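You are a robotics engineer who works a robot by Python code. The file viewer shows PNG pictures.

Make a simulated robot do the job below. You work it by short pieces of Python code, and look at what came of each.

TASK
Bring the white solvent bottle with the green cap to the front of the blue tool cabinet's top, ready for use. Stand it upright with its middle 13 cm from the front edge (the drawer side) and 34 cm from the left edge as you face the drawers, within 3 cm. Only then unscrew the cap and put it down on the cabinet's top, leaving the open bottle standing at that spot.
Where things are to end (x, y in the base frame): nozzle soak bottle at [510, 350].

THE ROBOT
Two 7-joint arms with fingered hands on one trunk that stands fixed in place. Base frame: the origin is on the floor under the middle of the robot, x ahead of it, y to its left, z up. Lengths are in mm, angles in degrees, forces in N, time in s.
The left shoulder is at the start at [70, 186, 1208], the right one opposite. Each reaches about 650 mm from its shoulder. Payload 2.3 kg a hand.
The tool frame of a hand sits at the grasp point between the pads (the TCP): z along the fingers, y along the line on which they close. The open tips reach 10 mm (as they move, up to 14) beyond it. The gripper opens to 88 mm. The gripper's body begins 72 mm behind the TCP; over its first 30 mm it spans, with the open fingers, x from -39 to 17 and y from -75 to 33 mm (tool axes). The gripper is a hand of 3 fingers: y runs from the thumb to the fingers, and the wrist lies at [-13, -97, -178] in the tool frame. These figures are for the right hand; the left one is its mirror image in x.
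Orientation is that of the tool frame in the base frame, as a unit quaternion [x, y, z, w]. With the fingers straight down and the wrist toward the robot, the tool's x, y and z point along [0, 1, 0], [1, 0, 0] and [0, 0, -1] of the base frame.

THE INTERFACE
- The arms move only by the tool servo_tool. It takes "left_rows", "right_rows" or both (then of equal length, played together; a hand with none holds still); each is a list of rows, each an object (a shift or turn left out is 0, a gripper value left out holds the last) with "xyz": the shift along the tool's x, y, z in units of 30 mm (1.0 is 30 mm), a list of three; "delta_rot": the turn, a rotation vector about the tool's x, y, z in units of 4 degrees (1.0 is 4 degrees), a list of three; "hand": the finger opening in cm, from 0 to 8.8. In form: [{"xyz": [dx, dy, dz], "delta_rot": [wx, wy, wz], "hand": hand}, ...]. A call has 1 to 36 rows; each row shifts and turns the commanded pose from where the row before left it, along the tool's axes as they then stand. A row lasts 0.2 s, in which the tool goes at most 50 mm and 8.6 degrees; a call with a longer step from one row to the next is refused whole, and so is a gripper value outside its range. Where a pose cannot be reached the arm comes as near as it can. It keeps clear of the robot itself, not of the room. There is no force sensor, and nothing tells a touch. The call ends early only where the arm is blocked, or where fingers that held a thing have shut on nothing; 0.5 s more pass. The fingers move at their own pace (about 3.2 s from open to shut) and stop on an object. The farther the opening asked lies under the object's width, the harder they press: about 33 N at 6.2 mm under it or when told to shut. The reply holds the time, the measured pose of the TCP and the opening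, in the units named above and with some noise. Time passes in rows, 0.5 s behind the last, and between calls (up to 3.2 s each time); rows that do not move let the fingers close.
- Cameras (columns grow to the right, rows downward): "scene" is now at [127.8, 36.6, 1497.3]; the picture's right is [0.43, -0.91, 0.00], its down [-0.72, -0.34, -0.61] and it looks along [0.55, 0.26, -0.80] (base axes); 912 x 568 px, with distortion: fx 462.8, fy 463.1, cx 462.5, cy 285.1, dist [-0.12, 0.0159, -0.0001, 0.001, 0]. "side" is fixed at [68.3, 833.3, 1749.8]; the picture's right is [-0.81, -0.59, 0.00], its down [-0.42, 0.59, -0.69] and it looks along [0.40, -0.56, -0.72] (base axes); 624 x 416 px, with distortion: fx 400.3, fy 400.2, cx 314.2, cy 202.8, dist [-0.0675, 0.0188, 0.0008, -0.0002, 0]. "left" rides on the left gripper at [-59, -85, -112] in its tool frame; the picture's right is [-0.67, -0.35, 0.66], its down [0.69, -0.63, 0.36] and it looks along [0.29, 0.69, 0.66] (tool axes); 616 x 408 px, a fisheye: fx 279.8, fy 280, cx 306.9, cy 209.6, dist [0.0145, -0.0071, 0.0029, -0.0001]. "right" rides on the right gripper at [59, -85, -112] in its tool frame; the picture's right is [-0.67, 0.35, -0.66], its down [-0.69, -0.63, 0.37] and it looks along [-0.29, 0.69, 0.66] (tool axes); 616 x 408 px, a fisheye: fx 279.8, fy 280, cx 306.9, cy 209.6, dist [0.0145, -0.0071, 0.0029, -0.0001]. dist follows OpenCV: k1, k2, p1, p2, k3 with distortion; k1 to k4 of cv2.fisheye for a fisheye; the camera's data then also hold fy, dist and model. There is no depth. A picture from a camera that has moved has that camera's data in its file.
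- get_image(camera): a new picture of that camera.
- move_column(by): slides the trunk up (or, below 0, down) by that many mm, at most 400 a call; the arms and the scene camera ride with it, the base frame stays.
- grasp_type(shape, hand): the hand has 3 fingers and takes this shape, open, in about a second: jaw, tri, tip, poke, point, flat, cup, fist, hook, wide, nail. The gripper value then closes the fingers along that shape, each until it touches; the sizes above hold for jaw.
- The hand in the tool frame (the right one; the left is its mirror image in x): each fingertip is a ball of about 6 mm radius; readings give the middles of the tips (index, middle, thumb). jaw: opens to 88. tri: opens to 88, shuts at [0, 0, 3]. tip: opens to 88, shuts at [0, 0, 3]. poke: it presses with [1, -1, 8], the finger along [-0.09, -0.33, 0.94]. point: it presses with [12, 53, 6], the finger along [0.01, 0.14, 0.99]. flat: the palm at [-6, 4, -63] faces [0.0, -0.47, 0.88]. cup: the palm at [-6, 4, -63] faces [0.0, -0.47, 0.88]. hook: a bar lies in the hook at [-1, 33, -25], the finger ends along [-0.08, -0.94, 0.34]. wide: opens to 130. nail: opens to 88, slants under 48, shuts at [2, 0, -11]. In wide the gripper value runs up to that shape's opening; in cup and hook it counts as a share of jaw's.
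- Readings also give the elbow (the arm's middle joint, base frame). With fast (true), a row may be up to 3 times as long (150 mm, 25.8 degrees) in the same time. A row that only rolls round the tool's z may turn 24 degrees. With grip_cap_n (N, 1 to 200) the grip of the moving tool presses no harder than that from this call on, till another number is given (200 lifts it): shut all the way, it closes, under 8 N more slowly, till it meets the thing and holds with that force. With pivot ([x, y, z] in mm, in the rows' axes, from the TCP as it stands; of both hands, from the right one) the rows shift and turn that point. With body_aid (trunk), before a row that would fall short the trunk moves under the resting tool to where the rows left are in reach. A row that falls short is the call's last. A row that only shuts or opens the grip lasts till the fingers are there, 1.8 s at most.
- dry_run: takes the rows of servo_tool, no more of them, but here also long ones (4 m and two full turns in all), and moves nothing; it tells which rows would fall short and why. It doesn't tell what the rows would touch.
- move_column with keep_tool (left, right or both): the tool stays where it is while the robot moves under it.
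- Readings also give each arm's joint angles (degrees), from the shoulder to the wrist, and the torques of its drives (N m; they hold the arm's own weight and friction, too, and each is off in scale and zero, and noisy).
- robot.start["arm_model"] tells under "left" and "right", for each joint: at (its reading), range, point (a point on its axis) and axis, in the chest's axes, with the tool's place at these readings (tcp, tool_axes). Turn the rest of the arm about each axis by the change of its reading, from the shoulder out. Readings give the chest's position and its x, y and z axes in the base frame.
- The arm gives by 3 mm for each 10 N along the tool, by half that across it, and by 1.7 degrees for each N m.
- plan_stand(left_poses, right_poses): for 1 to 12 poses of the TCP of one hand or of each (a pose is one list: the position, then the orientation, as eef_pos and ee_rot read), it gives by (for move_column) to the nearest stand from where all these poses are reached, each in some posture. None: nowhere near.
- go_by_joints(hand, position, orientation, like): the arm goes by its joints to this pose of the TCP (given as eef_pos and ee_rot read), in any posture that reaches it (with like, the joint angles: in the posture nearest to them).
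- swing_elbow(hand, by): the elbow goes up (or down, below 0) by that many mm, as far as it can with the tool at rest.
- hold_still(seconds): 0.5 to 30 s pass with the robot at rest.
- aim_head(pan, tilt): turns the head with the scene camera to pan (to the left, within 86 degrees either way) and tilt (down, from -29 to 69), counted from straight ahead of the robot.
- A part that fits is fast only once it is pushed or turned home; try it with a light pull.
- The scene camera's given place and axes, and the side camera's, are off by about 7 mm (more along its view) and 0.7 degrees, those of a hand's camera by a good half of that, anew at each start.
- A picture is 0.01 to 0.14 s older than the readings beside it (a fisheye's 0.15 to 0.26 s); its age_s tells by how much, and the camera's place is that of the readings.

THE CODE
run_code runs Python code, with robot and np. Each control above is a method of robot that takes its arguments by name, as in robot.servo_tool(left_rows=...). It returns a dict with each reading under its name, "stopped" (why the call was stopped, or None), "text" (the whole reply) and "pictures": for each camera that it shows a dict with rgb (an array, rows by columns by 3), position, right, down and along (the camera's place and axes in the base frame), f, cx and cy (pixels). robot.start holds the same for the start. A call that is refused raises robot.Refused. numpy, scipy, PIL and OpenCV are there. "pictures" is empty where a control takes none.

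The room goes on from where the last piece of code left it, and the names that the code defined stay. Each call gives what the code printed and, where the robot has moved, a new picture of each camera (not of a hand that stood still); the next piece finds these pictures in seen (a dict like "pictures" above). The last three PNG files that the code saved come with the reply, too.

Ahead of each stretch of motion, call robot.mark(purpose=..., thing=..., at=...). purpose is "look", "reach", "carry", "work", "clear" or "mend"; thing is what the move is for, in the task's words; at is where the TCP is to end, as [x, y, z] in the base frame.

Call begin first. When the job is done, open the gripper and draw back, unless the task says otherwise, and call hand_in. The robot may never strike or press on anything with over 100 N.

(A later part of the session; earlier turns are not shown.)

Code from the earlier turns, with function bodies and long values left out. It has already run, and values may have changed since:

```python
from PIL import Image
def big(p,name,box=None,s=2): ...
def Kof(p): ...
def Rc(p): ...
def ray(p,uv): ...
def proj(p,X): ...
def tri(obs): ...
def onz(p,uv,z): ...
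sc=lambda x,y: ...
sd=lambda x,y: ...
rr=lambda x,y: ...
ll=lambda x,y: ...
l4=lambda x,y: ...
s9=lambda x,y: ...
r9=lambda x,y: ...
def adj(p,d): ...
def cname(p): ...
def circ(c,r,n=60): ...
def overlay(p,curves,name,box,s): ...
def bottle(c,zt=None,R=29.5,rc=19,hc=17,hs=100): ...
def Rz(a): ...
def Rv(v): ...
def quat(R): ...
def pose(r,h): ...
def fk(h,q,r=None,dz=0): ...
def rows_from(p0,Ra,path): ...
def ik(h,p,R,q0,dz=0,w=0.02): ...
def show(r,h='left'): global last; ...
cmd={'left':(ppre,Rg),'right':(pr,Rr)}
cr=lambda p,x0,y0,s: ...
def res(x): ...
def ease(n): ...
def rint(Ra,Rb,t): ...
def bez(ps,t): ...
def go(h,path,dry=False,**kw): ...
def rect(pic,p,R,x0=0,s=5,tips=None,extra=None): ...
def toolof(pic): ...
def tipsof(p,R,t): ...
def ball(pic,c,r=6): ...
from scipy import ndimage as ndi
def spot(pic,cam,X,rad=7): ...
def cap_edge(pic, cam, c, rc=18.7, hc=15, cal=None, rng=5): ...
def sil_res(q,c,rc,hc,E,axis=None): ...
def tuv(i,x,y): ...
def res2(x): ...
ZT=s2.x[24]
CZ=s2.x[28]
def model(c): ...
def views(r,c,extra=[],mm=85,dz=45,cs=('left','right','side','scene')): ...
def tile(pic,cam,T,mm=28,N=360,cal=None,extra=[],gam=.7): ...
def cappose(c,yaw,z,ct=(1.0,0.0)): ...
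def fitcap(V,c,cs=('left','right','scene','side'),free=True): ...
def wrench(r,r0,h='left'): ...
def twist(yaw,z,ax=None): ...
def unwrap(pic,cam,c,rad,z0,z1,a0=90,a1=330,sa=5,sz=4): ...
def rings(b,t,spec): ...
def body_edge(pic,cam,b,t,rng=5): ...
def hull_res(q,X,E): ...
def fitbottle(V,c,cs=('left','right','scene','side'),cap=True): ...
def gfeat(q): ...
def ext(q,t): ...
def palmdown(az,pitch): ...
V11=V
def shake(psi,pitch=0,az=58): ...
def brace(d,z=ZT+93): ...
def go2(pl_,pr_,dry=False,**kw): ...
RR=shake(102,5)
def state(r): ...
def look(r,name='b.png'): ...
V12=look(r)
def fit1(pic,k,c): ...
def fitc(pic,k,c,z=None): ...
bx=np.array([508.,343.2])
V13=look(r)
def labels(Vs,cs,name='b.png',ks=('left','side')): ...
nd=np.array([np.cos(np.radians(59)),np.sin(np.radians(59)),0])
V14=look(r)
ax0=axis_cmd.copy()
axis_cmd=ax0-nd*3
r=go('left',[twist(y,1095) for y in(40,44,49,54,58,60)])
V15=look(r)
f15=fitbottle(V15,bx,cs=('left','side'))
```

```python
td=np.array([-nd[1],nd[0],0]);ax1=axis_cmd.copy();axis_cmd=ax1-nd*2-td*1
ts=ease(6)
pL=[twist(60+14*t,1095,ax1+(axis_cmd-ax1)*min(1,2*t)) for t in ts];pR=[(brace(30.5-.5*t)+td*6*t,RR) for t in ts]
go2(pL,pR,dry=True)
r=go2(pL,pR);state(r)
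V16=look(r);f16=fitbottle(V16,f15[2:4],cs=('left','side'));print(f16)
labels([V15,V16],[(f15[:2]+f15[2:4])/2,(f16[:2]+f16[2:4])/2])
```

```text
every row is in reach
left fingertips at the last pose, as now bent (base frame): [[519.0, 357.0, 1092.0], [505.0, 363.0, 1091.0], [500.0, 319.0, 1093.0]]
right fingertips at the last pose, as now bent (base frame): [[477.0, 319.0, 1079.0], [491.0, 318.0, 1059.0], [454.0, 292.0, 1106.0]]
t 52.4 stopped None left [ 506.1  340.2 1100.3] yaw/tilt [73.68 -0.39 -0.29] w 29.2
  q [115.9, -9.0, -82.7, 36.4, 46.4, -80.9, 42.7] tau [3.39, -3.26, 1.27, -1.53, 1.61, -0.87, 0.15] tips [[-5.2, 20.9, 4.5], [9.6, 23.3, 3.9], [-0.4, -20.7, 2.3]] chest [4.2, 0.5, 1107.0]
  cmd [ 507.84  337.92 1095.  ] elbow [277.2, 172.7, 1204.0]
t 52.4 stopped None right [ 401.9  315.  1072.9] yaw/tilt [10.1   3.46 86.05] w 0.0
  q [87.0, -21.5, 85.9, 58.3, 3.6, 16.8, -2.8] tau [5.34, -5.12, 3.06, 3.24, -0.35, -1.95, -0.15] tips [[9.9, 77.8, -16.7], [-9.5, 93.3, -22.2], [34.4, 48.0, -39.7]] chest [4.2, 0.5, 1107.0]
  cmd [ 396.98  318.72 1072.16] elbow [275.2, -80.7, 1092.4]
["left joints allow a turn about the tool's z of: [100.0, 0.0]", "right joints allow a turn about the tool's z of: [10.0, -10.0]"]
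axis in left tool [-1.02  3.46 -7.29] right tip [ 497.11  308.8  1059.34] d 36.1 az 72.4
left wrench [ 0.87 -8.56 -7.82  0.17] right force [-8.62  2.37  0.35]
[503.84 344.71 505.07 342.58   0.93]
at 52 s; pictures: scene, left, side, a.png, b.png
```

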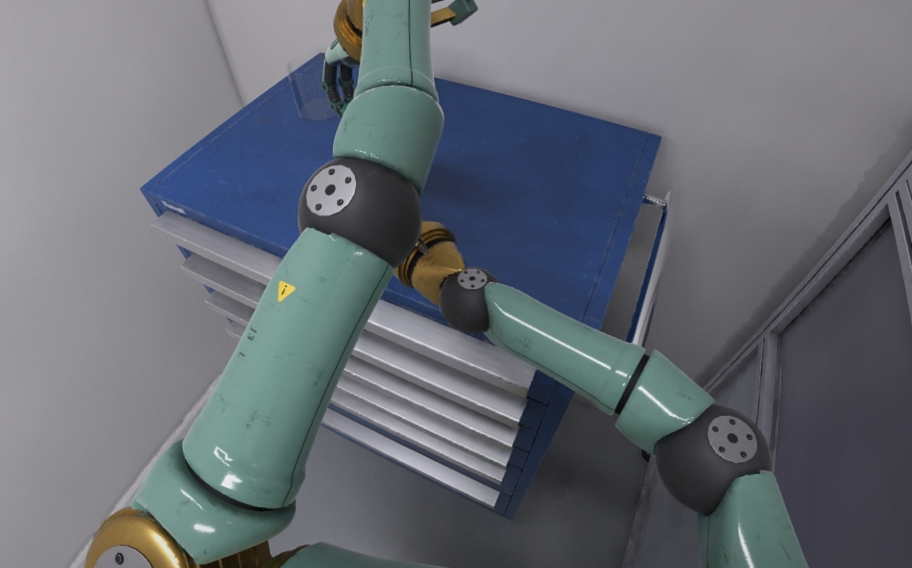

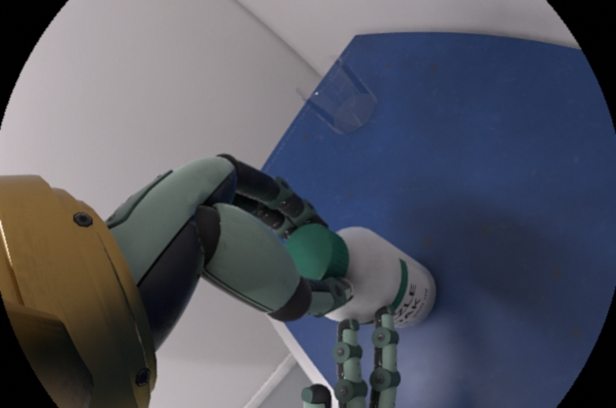

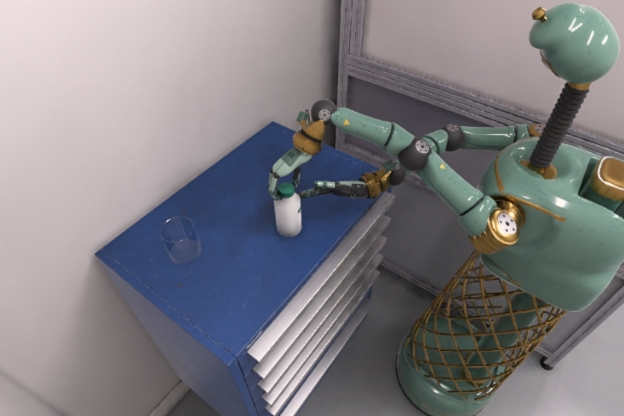

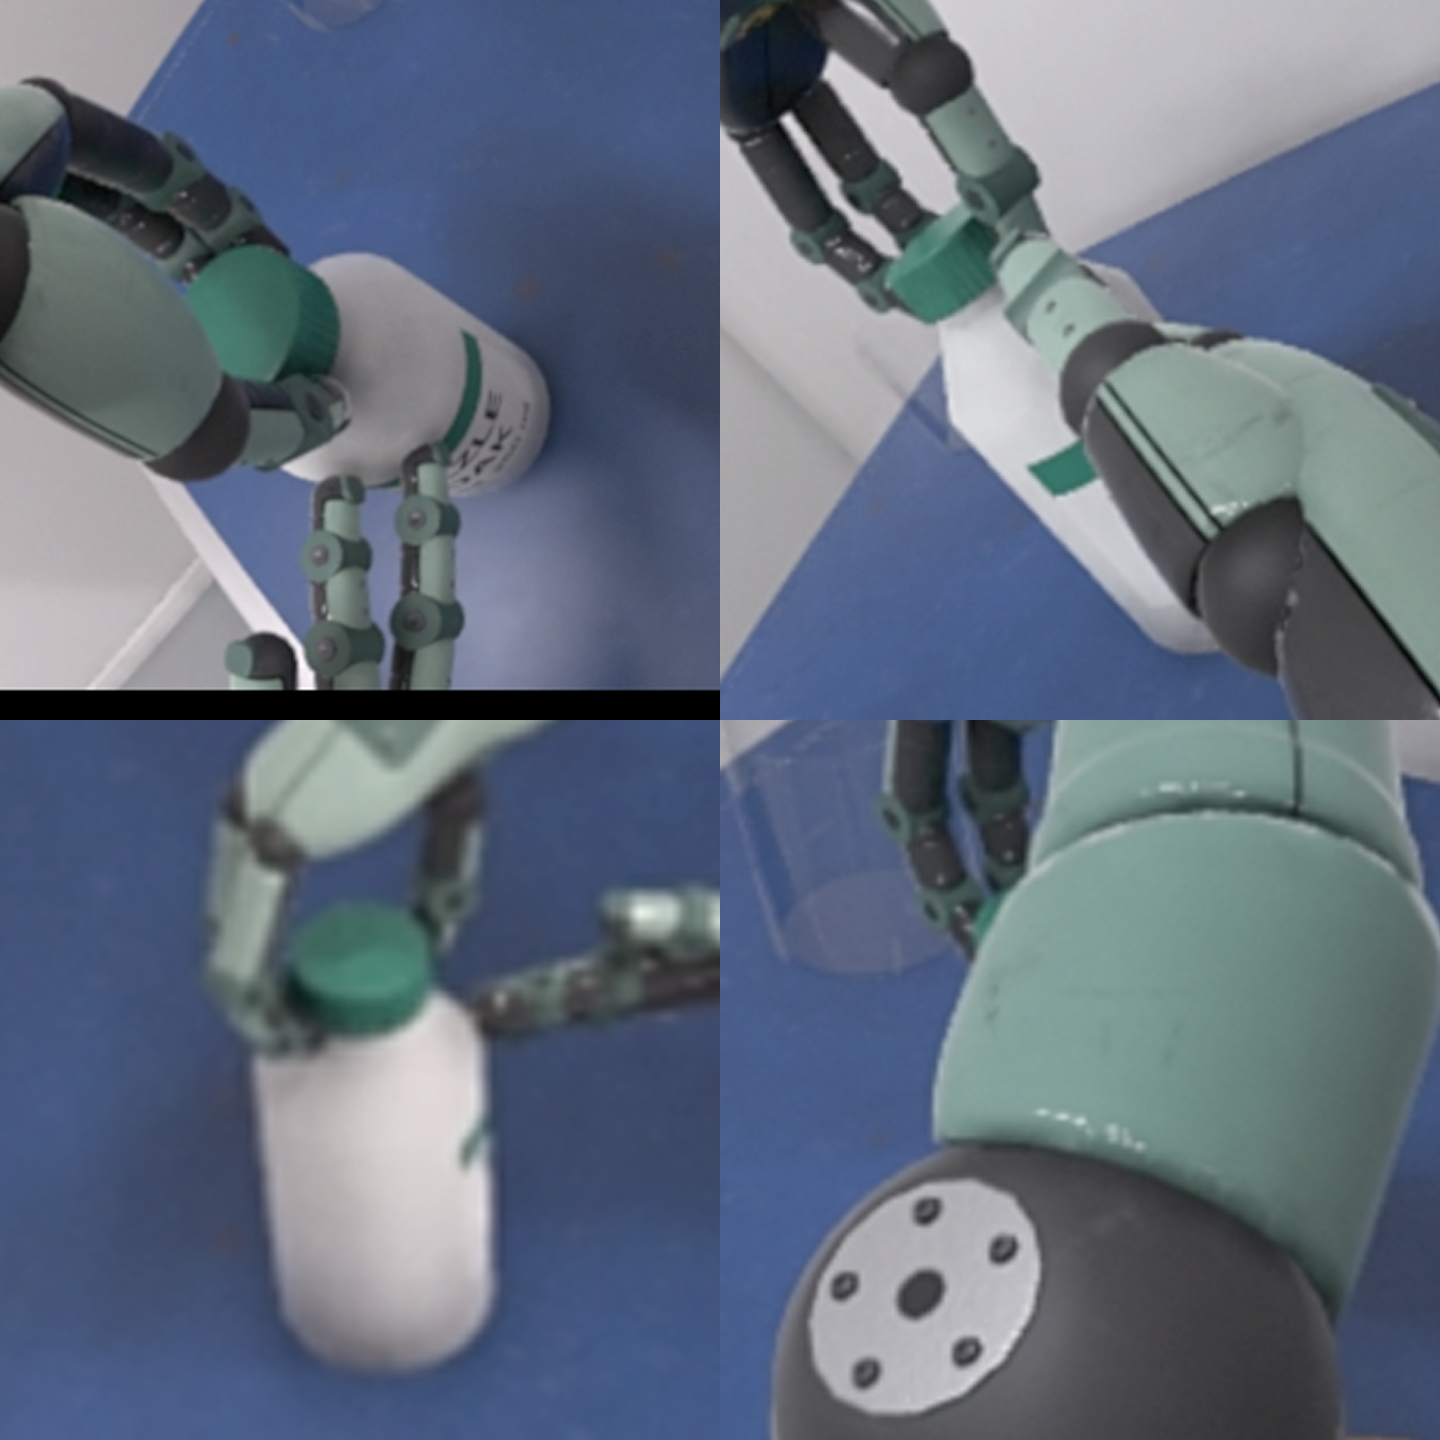

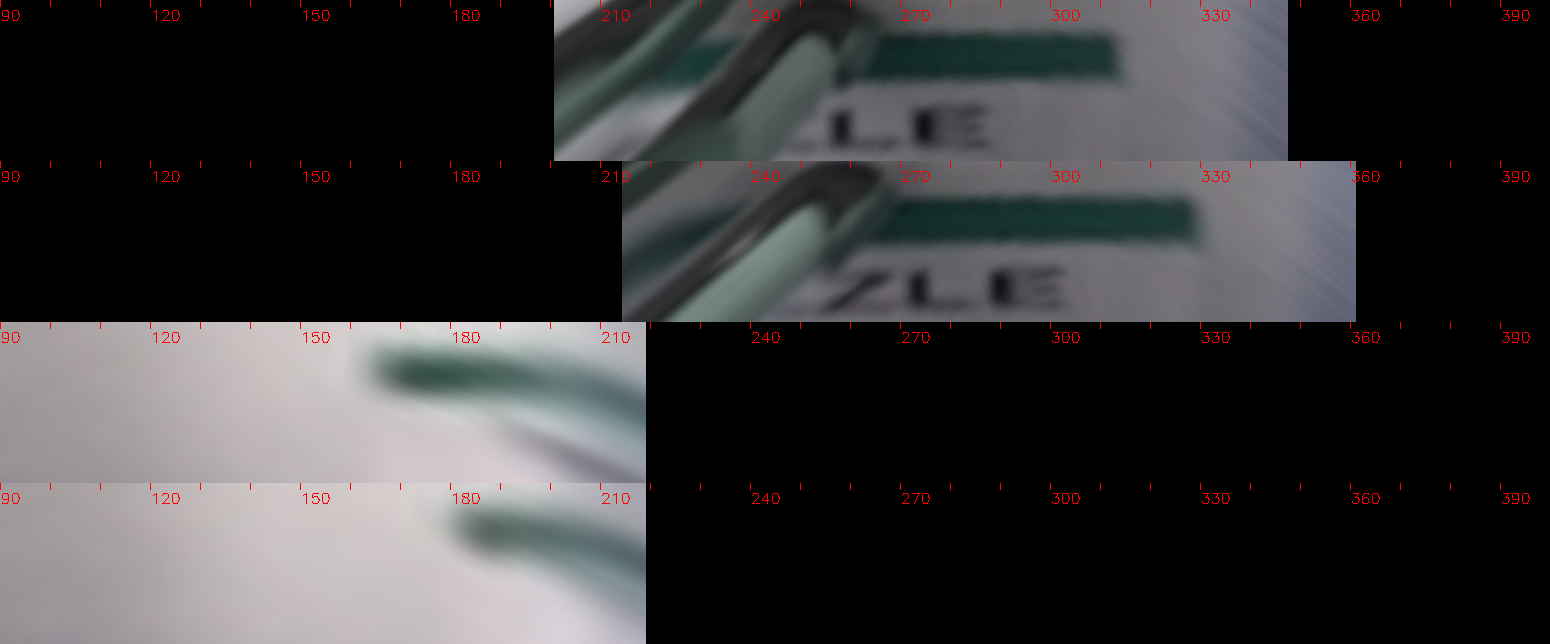

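```python
bx=np.array([504.,343.5]);ax1=axis_cmd.copy();axis_cmd=np.array([504.2,342.5,0])
RH=shake(89,6,az=89);hold=np.array([467.,276.,ZT+70]);print(ik('right',hold,RH,np.array(r['right_joint angles'])))
p0,Ra=cmd['right'];pback=pose(r,'right')[0]+[0,-7,-.5]
ts=ease(4)
pL=[twist(74-2*t,1095+5*t,ax1+(axis_cmd-ax1)*t) for t in ts];pR=[(p0+(pback-p0)*t,RR) for t in ts]
for t in ease(7): pL.append(pL[-1]);pR.append((bez([pback,pback+[10,-25,-5],hold],t),rint(RR,RH,t)))
go2(pL,pR,dry=True)
robot.mark(purpose='mend',thing='white solvent bottle (to hold it)',at=[float(v) for v in hold])
r=go2(pL,pR)
r=robot.grasp_type(shape='jaw',hand='right');show(r,'right');show(r);rfree=r;state(r)
V17=look(r);f17=fitbottle(V17,bx,cs=('left','side','right'));print(f17)
```

```text
(array([ 78.26, -19.41,  88.91,  49.93,  -9.74,  17.96,  -2.64]), np.float64(0.010501514758072551))
every row is in reach
left fingertips at the last pose, as now bent (base frame): [[517.0, 361.0, 1096.0], [503.0, 367.0, 1096.0], [498.0, 324.0, 1098.0]]
right fingertips at the last pose, as now bent (base frame): [[545.0, 258.0, 1048.0], [560.0, 251.0, 1029.0], [515.0, 239.0, 1074.0]]
t 55.2 stopped None left [ 505.1  342.  1100.2] yaw/tilt [71.94 -0.02 -0.11] w 29.2
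  q [117.1, -10.5, -82.0, 40.7, 46.8, -79.0, 39.1] tau [6.39, 0.1, -1.18, -0.82, -0.15, 0.17, 0.0] tips [[-3.9, 20.1, 2.3], [8.5, 21.3, 3.5], [-1.2, -23.1, 2.6]] chest [6.0, 1.8, 1106.0]
  cmd [ 505.15  342.19 1100.  ] elbow [275.4, 167.9, 1210.4]
t 55.2 stopped None right [ 467.   276.3 1036.2] yaw/tilt [-1.09 -0.   83.87] w 0.0
  q [78.9, -17.4, 88.3, 54.8, -9.3, 20.8, -2.5] tau [6.12, -0.4, 2.41, 0.34, -0.22, -0.02, -0.03] tips [[8.9, 78.2, -16.9], [-9.5, 89.0, -16.1], [34.4, 48.0, -39.7]] chest [6.0, 1.8, 1106.0]
  cmd [ 467.   276.  1036.1] elbow [276.6, -96.8, 1064.0]
["left joints allow a turn about the tool's z of: [90.0, 0.0]", "right joints allow a turn about the tool's z of: [20.0, 0.0]"]
t 56.1 stopped None right [ 467.1  276.2 1036.2] yaw/tilt [-1.09 -0.   83.87] w 84.1
  q [78.9, -17.4, 88.3, 54.8, -9.3, 20.9, -2.5] tau [5.97, -0.75, 2.33, 0.63, -0.23, -0.03, -0.04] tips [[5.1, 49.8, 2.8], [-9.0, 52.3, 3.3], [7.7, -43.3, 4.3]] chest [6.1, 1.8, 1106.0]
t 56.1 stopped None left [ 505.2  342.  1100.1] yaw/tilt [71.94 -0.02 -0.11] w 29.9
  q [117.1, -10.5, -82.0, 40.7, 46.8, -79.0, 39.1] tau [6.57, -0.25, -1.23, -0.81, -0.16, 0.23, -0.01] tips [[-3.9, 20.1, 2.3], [8.5, 21.3, 3.5], [1.1, -23.2, 3.1]] chest [6.1, 1.8, 1106.0]
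axis in left tool [ 1.59  1.06 -7.52] right tip [ 519.43  277.52 1026.9 ] d 67.8 az 103.2
left wrench [-0.14 -0.15 -1.95 -0.04] right force [0. 0. 0.]
[503.19 343.94 503.3  341.47   0.66]
at 56 s; pictures: scene, right, side, a.png
```

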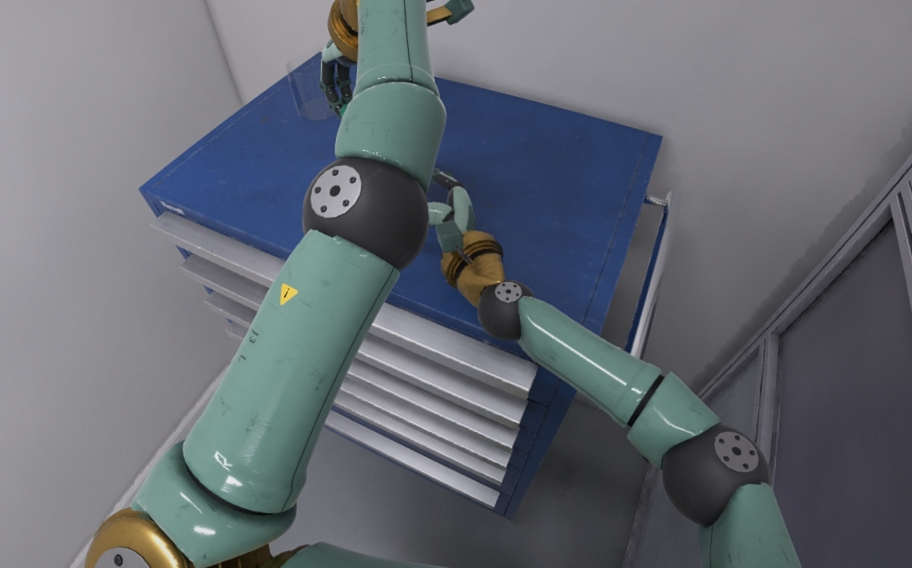

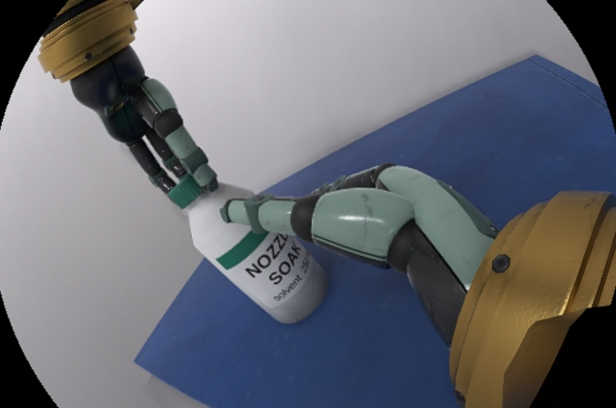

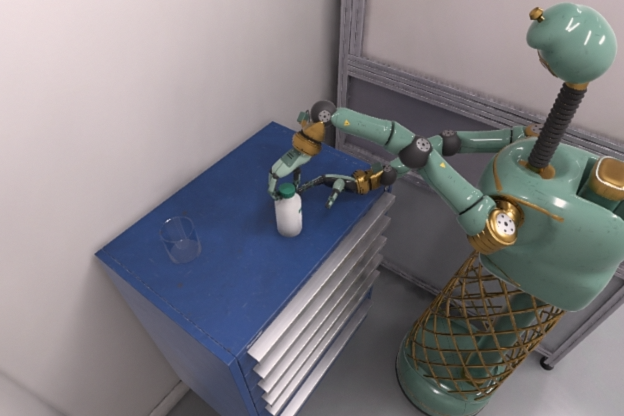

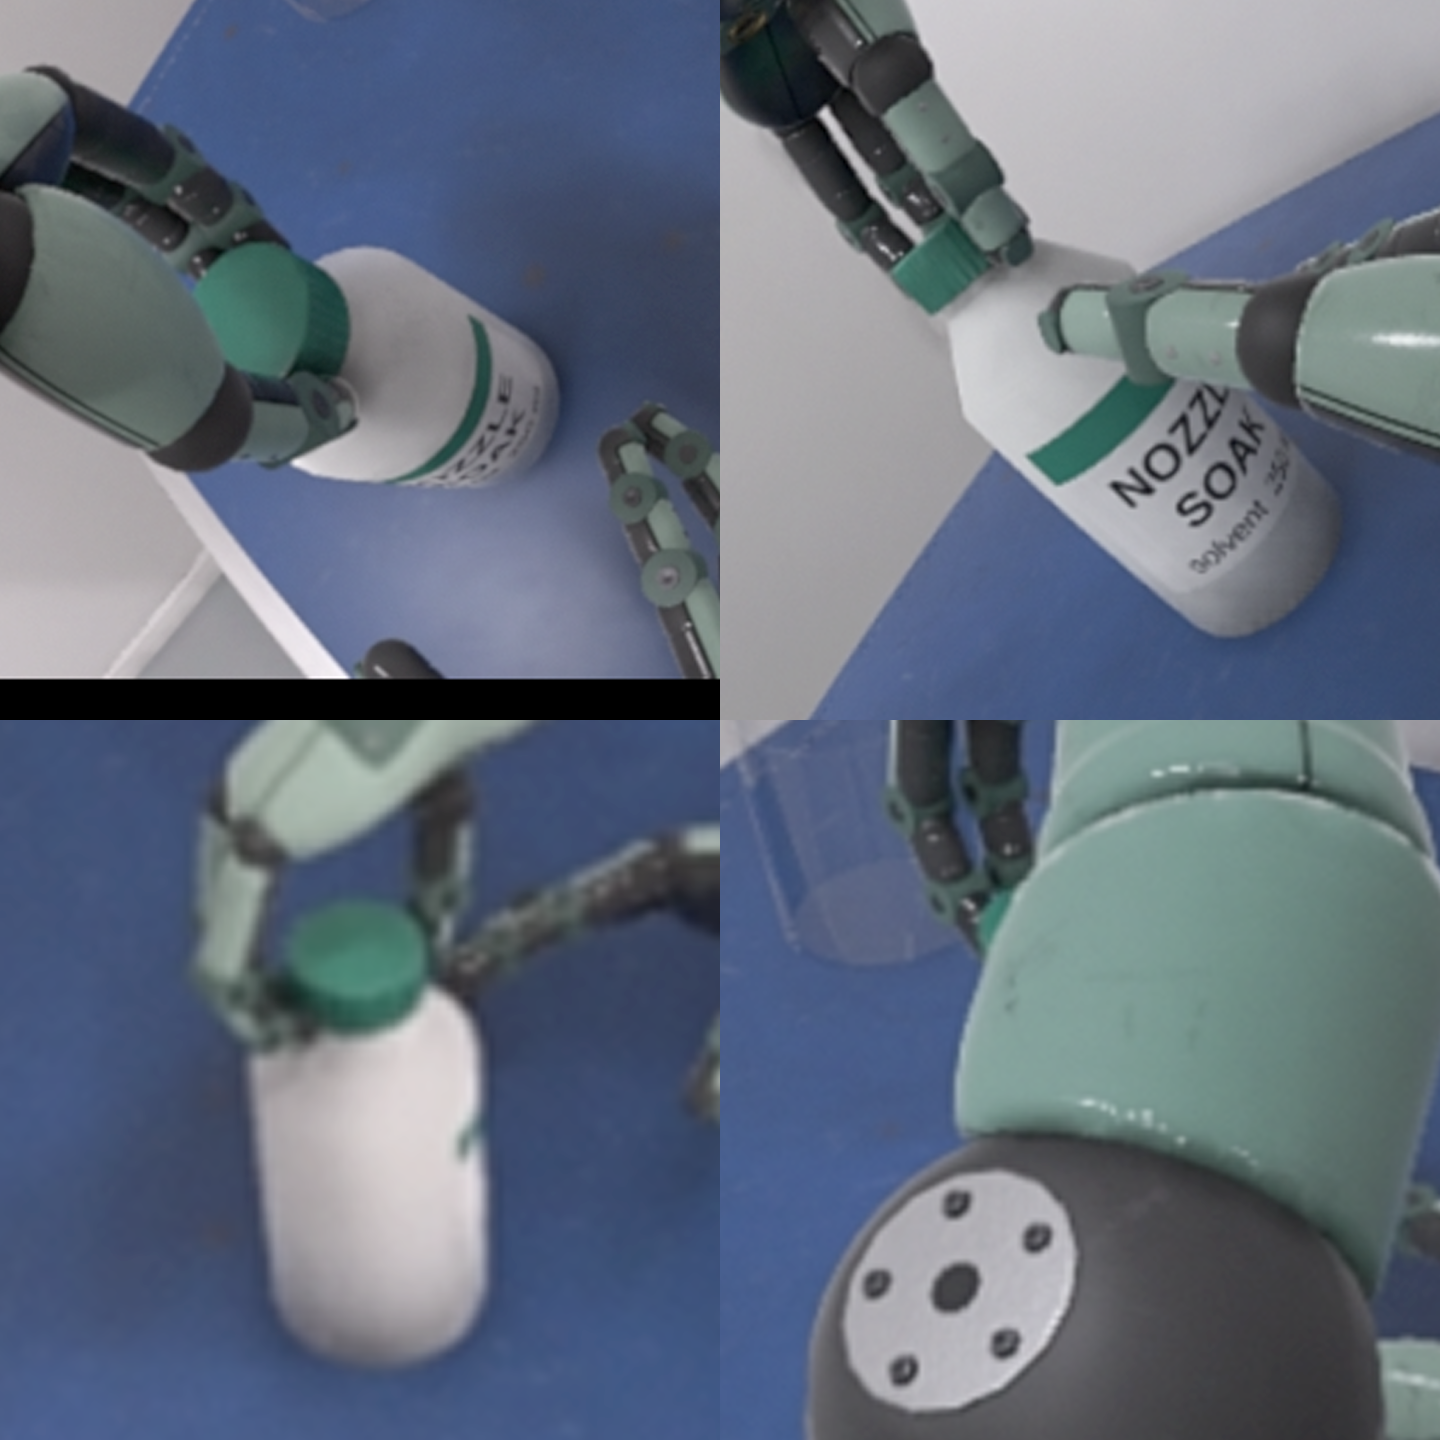

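```python
ax1=axis_cmd.copy();ax2=np.array([467.3,276.5,0])
pL=[twist(72,1102.5,ax1),twist(72,1105.5,ax1)]+[twist(72-50*t,1106.5,bez([ax1,[472,328,0],ax2],t)) for t in ease(15)]
pR=[(hold,RH,8.8)]*len(pL)
go2(pL+[twist(y,1100,ax2) for y in(22,50,80,90)],pR+pR[:4],dry=True)
robot.mark(purpose='mend',thing='white solvent bottle with the green cap',at=[467,276,1101])
r=go2(pL,pR);axis_cmd=ax2;bx=ax2[:2].copy();state(r)
V18=look(r);f18=fitbottle(V18,bx,cs=('left','side','right'));print(f18)
```

```text
every row is in reach
left fingertips at the last pose, as now bent (base frame): [[472.0, 297.0, 1097.0], [459.0, 298.0, 1097.0], [467.0, 254.0, 1097.0]]
right fingertips at the last pose, as now bent (base frame): [[517.0, 277.0, 1041.0], [519.0, 277.0, 1027.0], [424.0, 281.0, 1044.0]]
t 61.2 stopped None left [ 466.7  275.3 1106.8] yaw/tilt [22.18 -0.16 -0.03] w 28.7
  q [158.7, -8.5, -25.9, 87.2, 20.3, -39.9, -5.6] tau [5.58, -0.56, -0.75, -2.71, 0.06, 0.69, 0.03] tips [[-3.1, 19.9, 3.3], [8.5, 21.3, 3.5], [0.1, -23.1, 2.9]] chest [5.6, 2.6, 1107.6]
  cmd [ 467.67  275.57 1106.5 ] elbow [172.7, 162.1, 1310.1]
t 61.2 stopped None right [ 468.8  276.8 1036.8] yaw/tilt [-1.09 -0.   83.87] w 87.3
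  q [79.0, -17.2, 88.3, 54.9, -9.2, 20.9, -2.5] tau [6.66, -0.66, 2.28, 0.6, -0.15, 0.05, -0.05] tips [[4.9, 48.8, 2.1], [-9.1, 50.9, 2.9], [-1.1, -50.4, 1.4]] chest [5.6, 2.6, 1107.6]
  cmd [ 467.   276.  1036.1] elbow [280.4, -97.7, 1068.1]
["left joints allow a turn about the tool's z of: [80.0, -10.0]", "right joints allow a turn about the tool's z of: [20.0, 0.0]"]
axis in left tool [ 0.88  1.01 -0.81] right tip [ 519.73  277.74 1027.44] d 52.4 az -178.6
left wrench [ 0.68  0.4   0.95 -0.02] right force [ 0.85  0.82 -0.07]
[469.18 275.95 466.35 277.44   5.03]
at 61 s; pictures: scene, right, left, side, a.png
```

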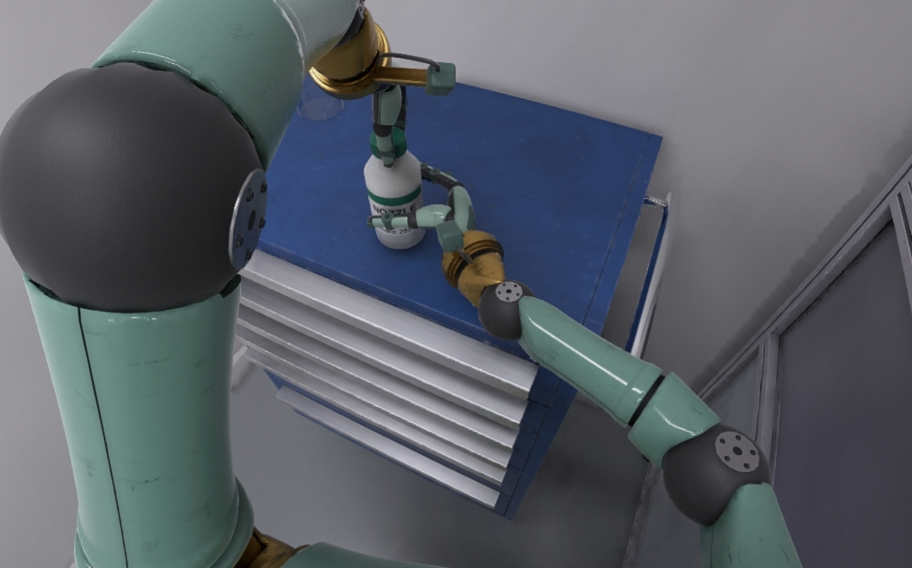

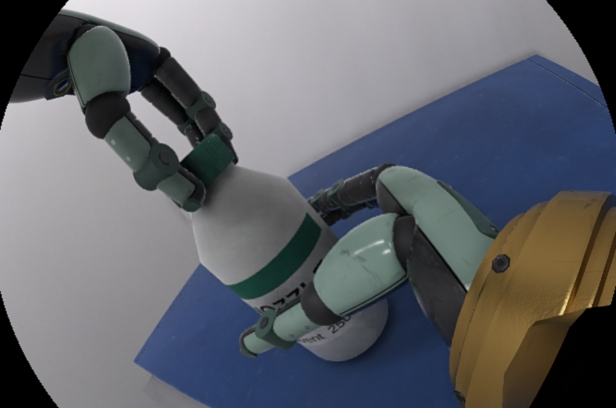

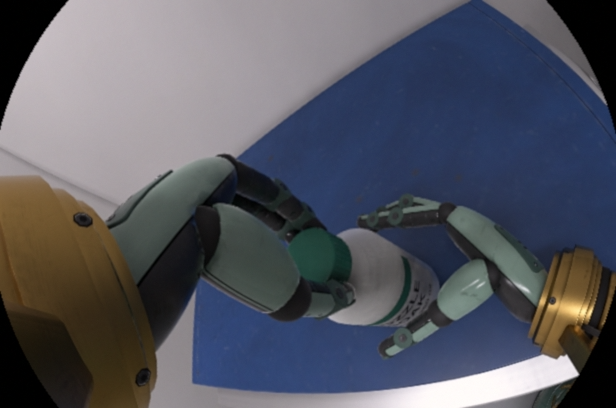

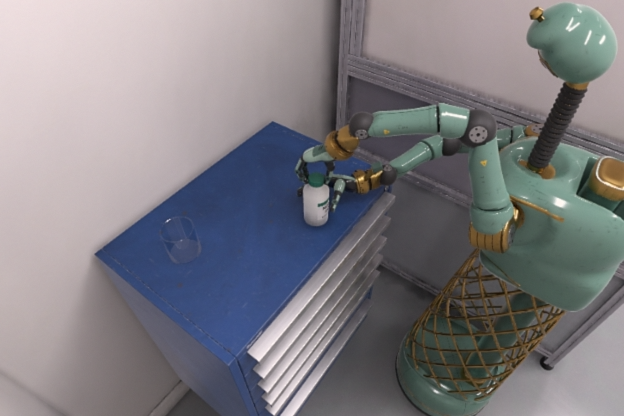

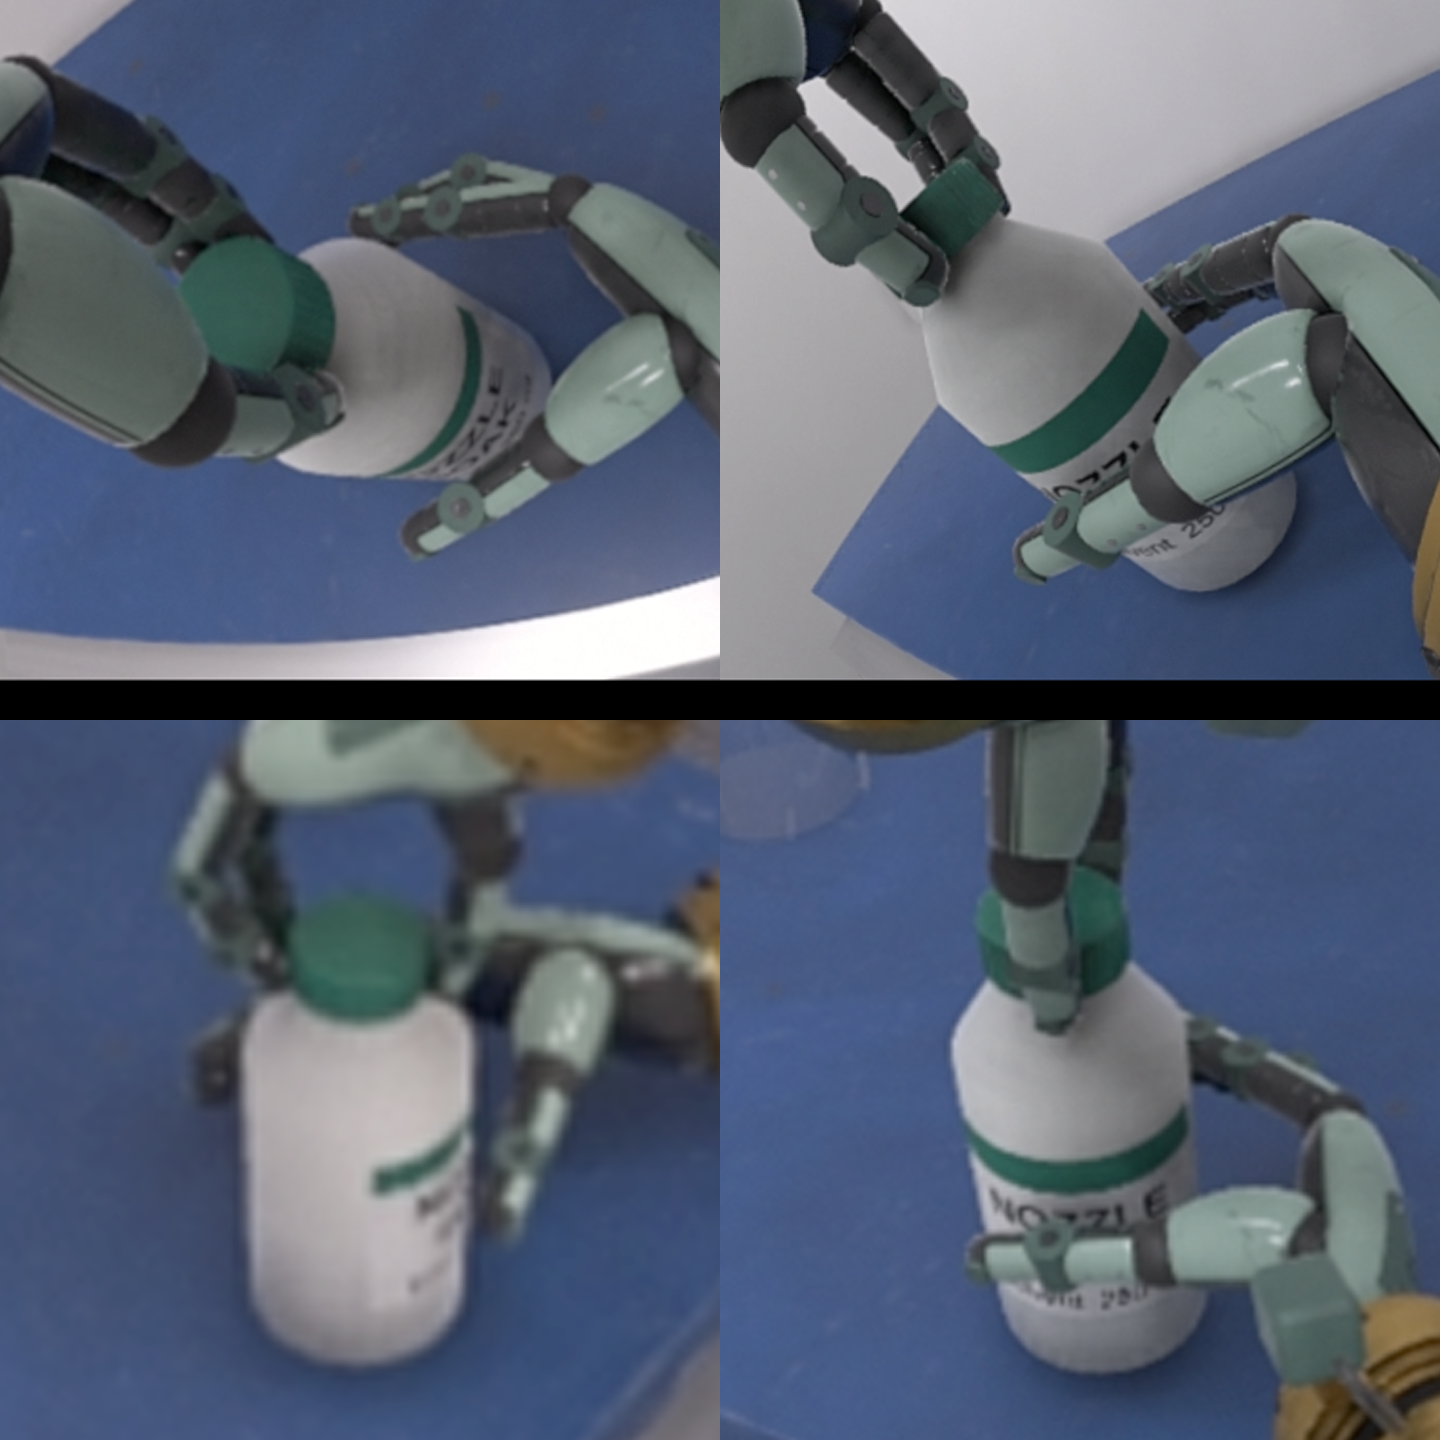

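```python
hold2=hold+[-1.0,0,0]
robot.mark(purpose='reach',thing='white solvent bottle (to hold it)',at=[467,276,1036])
r=go2([twist(22,z) for z in(1105,1102.5,1100.5,1099.8)],[(hold2,RH,w) for w in(8.2,7.6,7.2,7.2)])
r=go('right',[(hold2,RH,0.0)],grip_cap_n=30);show(r);state(r);rhold=r
V19=look(r);f19=fitbottle(V19,bx,cs=('left','side','right','scene'));print(f19)
print(pose(r,'right')[1].T@(np.r_[(f19[:2]+f19[2:4])/2,1036]-pose(r,'right')[0]))
```

```text
t 62.5 stopped None left [ 468.   275.2 1101.6] yaw/tilt [22.02 -0.22 -0.13] w 28.7
  q [158.3, -8.3, -25.5, 88.0, 20.5, -38.4, -5.8] tau [3.8, -0.69, -0.55, -1.7, -0.09, -0.38, 0.02] tips [[-3.1, 19.9, 3.3], [8.5, 21.3, 3.5], [0.1, -23.1, 2.9]] chest [5.5, 2.4, 1107.6]
  cmd [ 467.67  275.57 1099.8 ] elbow [174.6, 162.9, 1312.3]
t 62.5 stopped None right [ 466.8  275.9 1037.2] yaw/tilt [-0.98  0.12 83.86] w 69.8
  q [79.0, -17.0, 88.2, 55.7, -9.0, 21.2, -2.5] tau [5.96, -0.13, 2.74, -0.66, -0.27, 0.39, 0.05] tips [[5.2, 34.2, 4.9], [-8.9, 37.0, 3.0], [0.6, -31.7, 4.1]] chest [5.5, 2.4, 1107.6]
  cmd [ 466.   276.  1036.1] elbow [278.6, -96.1, 1066.1]
["left joints allow a turn about the tool's z of: [80.0, -10.0]", "right joints allow a turn about the tool's z of: [20.0, 0.0]"]
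t 63.8 stopped None right [ 466.8  275.7 1036.1] yaw/tilt [-0.98  0.12 83.86] w 57.3
  q [78.8, -17.1, 88.3, 55.5, -9.3, 21.3, -2.5] tau [6.05, 0.22, 2.59, -0.32, -0.18, 0.53, 0.05] tips [[4.9, 33.5, 4.6], [-8.6, 34.0, 2.9], [-0.7, -34.1, 3.1]] chest [5.9, 2.6, 1107.5]
  cmd [ 466.   276.  1036.1]
["right joints allow a turn about the tool's z of: [20.0, 0.0]"]
t 63.8 stopped None left [ 467.6  277.1 1101.6] yaw/tilt [22.18 -0.06 -0.1 ] w 28.7
  q [158.2, -8.3, -25.5, 87.9, 20.5, -38.6, -5.7] tau [4.78, -0.7, -0.78, -1.72, -0.16, 0.0, -0.02] tips [[-3.1, 19.9, 3.3], [8.5, 21.3, 3.5], [0.1, -23.1, 2.9]] chest [5.9, 2.6, 1107.5]
axis in left tool [-0.45 -0.5  -6.02] right tip [ 500.81  277.08 1027.17] d 33.5 az -179.0
left wrench [-2.62  0.06 -0.3  -0.  ] right force [3.82 1.51 0.17]
[468.46 278.05 466.84 277.05   0.02]
[0.1  0.82 1.86]
at 64 s; pictures: scene, right, left, side, a.png
```

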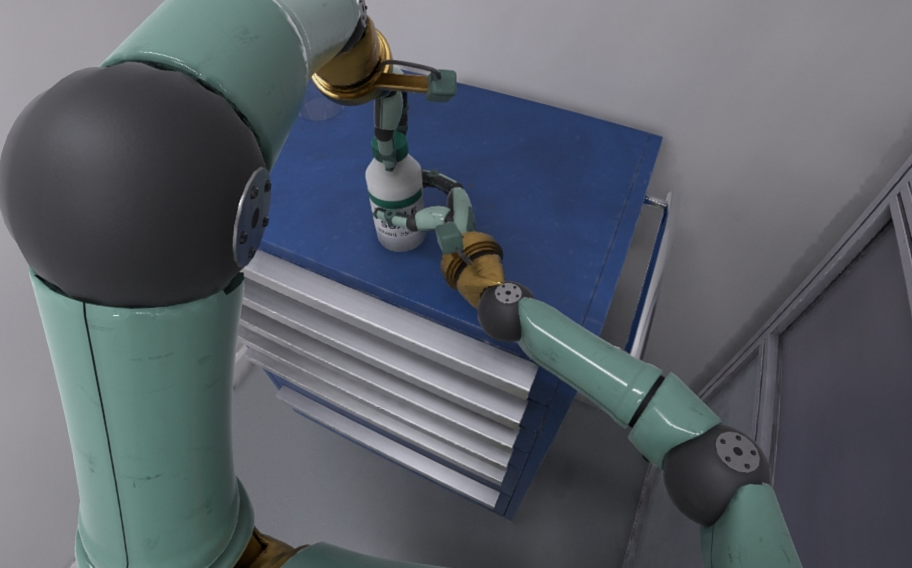

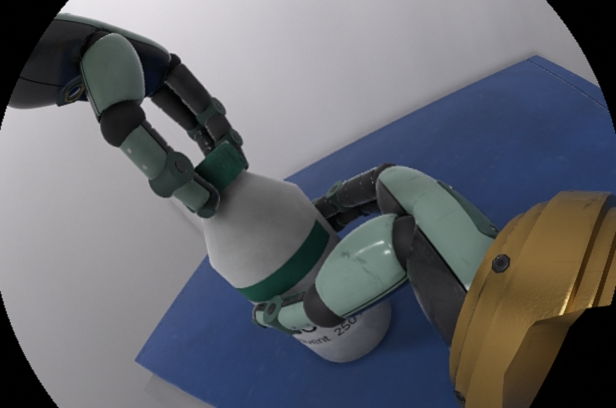

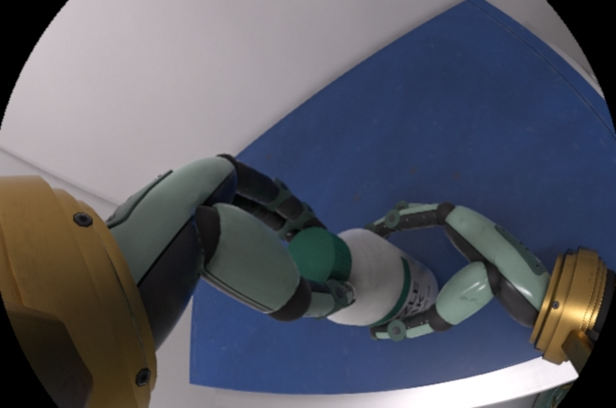

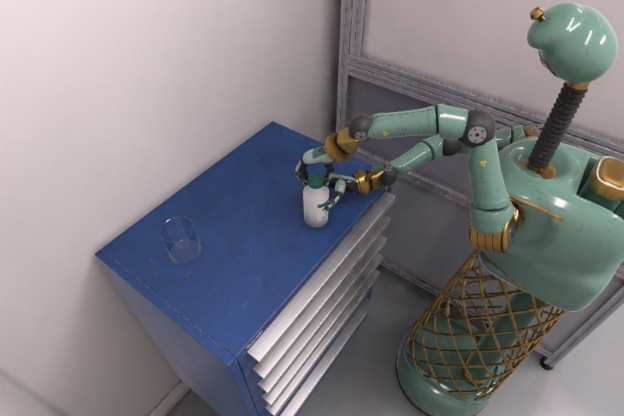

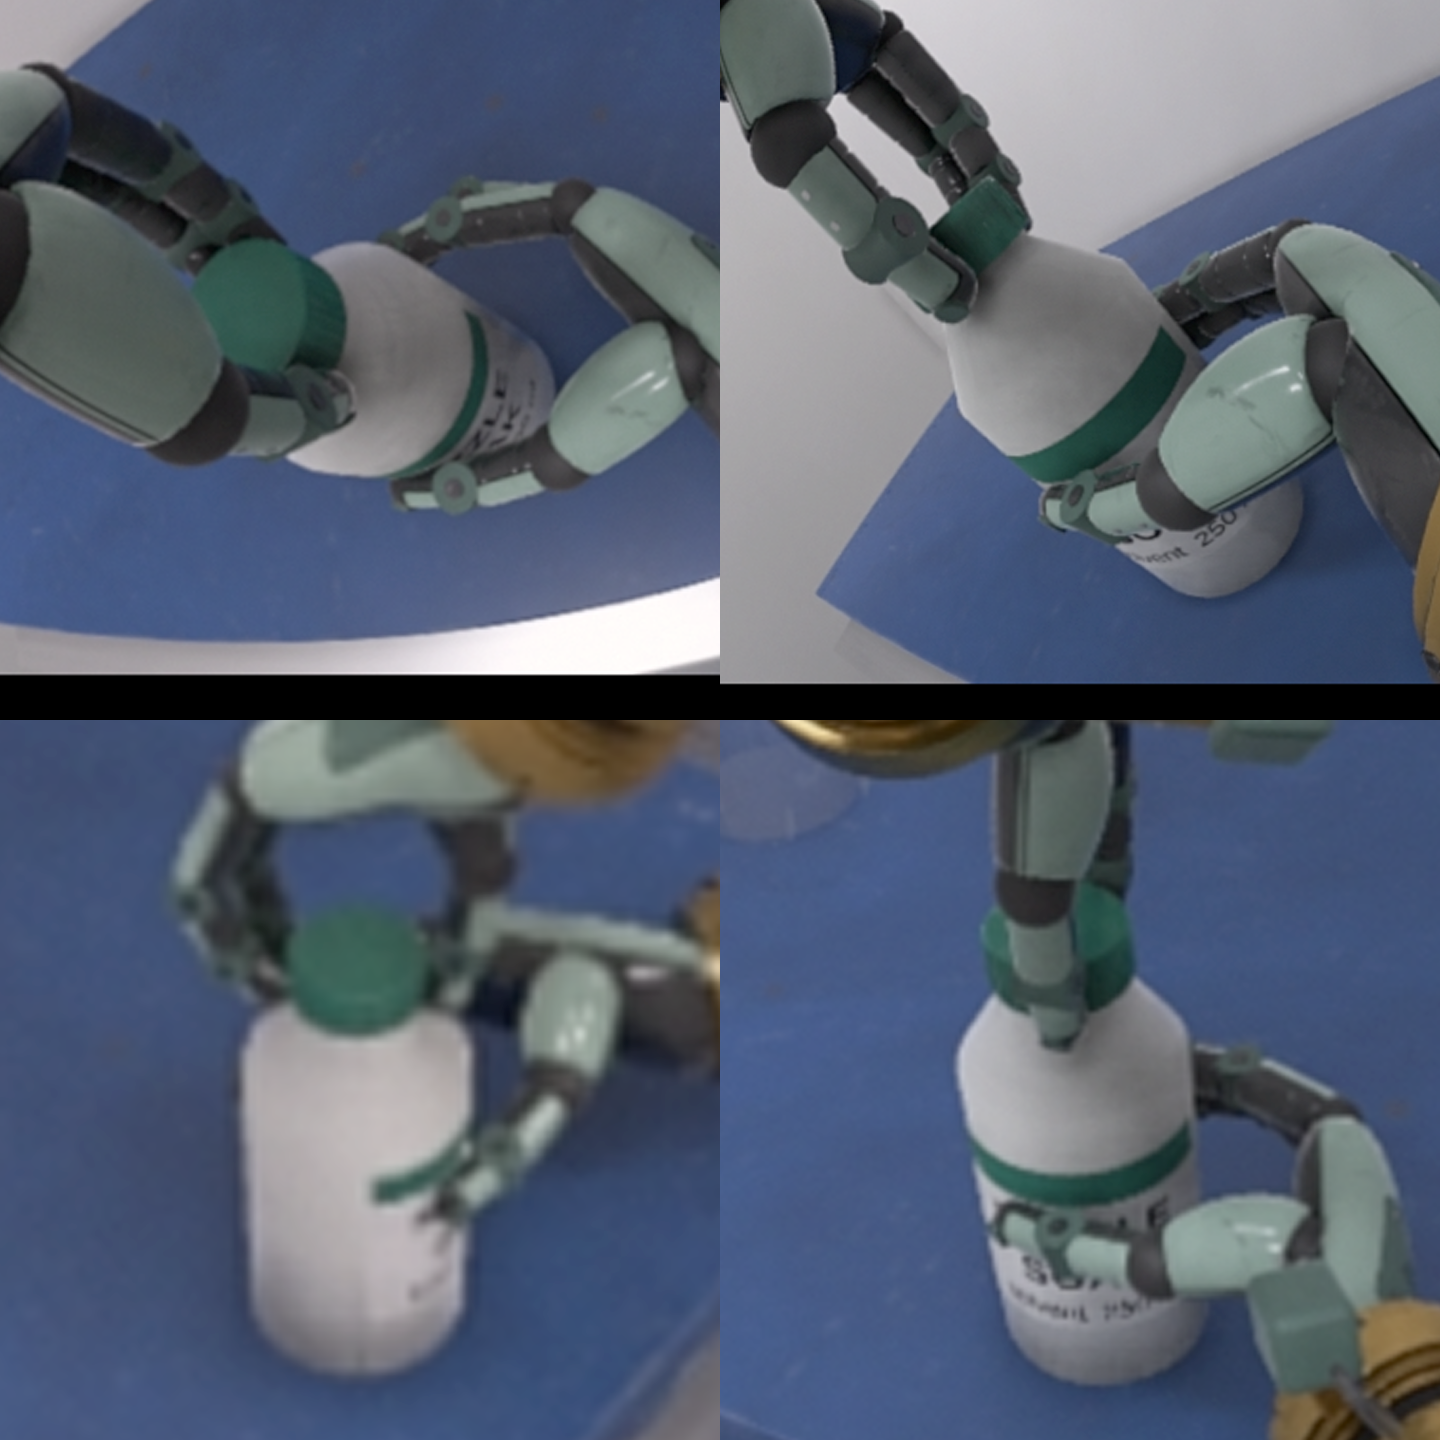

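```python
robot.mark(purpose='work',thing='green cap',at=[467,277,1101])
ax1=axis_cmd.copy();axis_cmd=ax1+[0.6,0.3,0]
r=go('left',[twist(22+30*t,1100.3) for t in ease(9)],grip_cap_n=21);show(r,'right');state(r)
V20=look(r);f20=fitbottle(V20,bx,cs=('left','side','right','scene'));print(f20)
def mid(f): return (f[:2]+f[2:4])/2
labels([V19,V20],[mid(f19),mid(f20)],ks=('right','side'))
def capw(Vs,fs,name='c.png',ks=('left','right')):
    ims=[]
    for k in ks:
        for V,f in zip(Vs,fs):
            im=unwrap(V[k],k,f[2:4],18.5,CZ-20,CZ+3,a0=180,a1=360,sa=8,sz=8);g=im[...,1].astype(float);g=np.clip(128+9*(ndi.gaussian_filter(g,(10,1.5))-ndi.gaussian_filter(g,(10,30))),0,255).astype(np.uint8)
            ims+= [(255*(im/255.)**.6).astype(np.uint8),np.dstack([g]*3)[40:130]]
    Image.fromarray(np.vstack(ims)).save(name)
capw([V19,V20],[f19,f20])
```

```text
t 66.7 stopped None left [ 468.1  276.7 1102.3] yaw/tilt [52.19  0.22 -0.07] w 25.8
  q [154.2, -10.3, -18.6, 79.9, -9.8, -50.1, 48.1] tau [4.45, -0.76, -0.26, -2.35, 0.14, 0.27, 0.09] tips [[-4.7, 19.6, 3.3], [10.3, 19.8, 3.2], [-6.9, -20.9, 2.4]] chest [6.8, 2.9, 1108.7]
  cmd [ 468.69  276.18 1100.3 ]
["left joints allow a turn about the tool's z of: [110.0, -50.0]"]
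t 66.7 stopped None right [ 466.5  275.7 1036.5] yaw/tilt [-1.14 -0.06 83.93] w 51.4
  q [78.7, -17.0, 88.3, 55.4, -9.4, 21.0, -2.5] tau [5.78, -2.21, 2.2, 1.11, -0.17, -0.19, -0.04] tips [[4.9, 33.5, 4.6], [-8.6, 34.0, 2.9], [0.6, -33.0, 3.4]] chest [6.8, 2.9, 1108.7]
axis in left tool [ 0.5  -0.67 -5.31] right tip [ 500.54  276.99 1027.68] d 33.2 az -179.1
left wrench [-0.08 -1.79 -0.81  0.06] right force [ 2.29  6.15 -0.7 ]
[468.84 277.37 467.83 275.58   1.19]
at 67 s; pictures: scene, right, left, side, a.png, b.png, c.png
```

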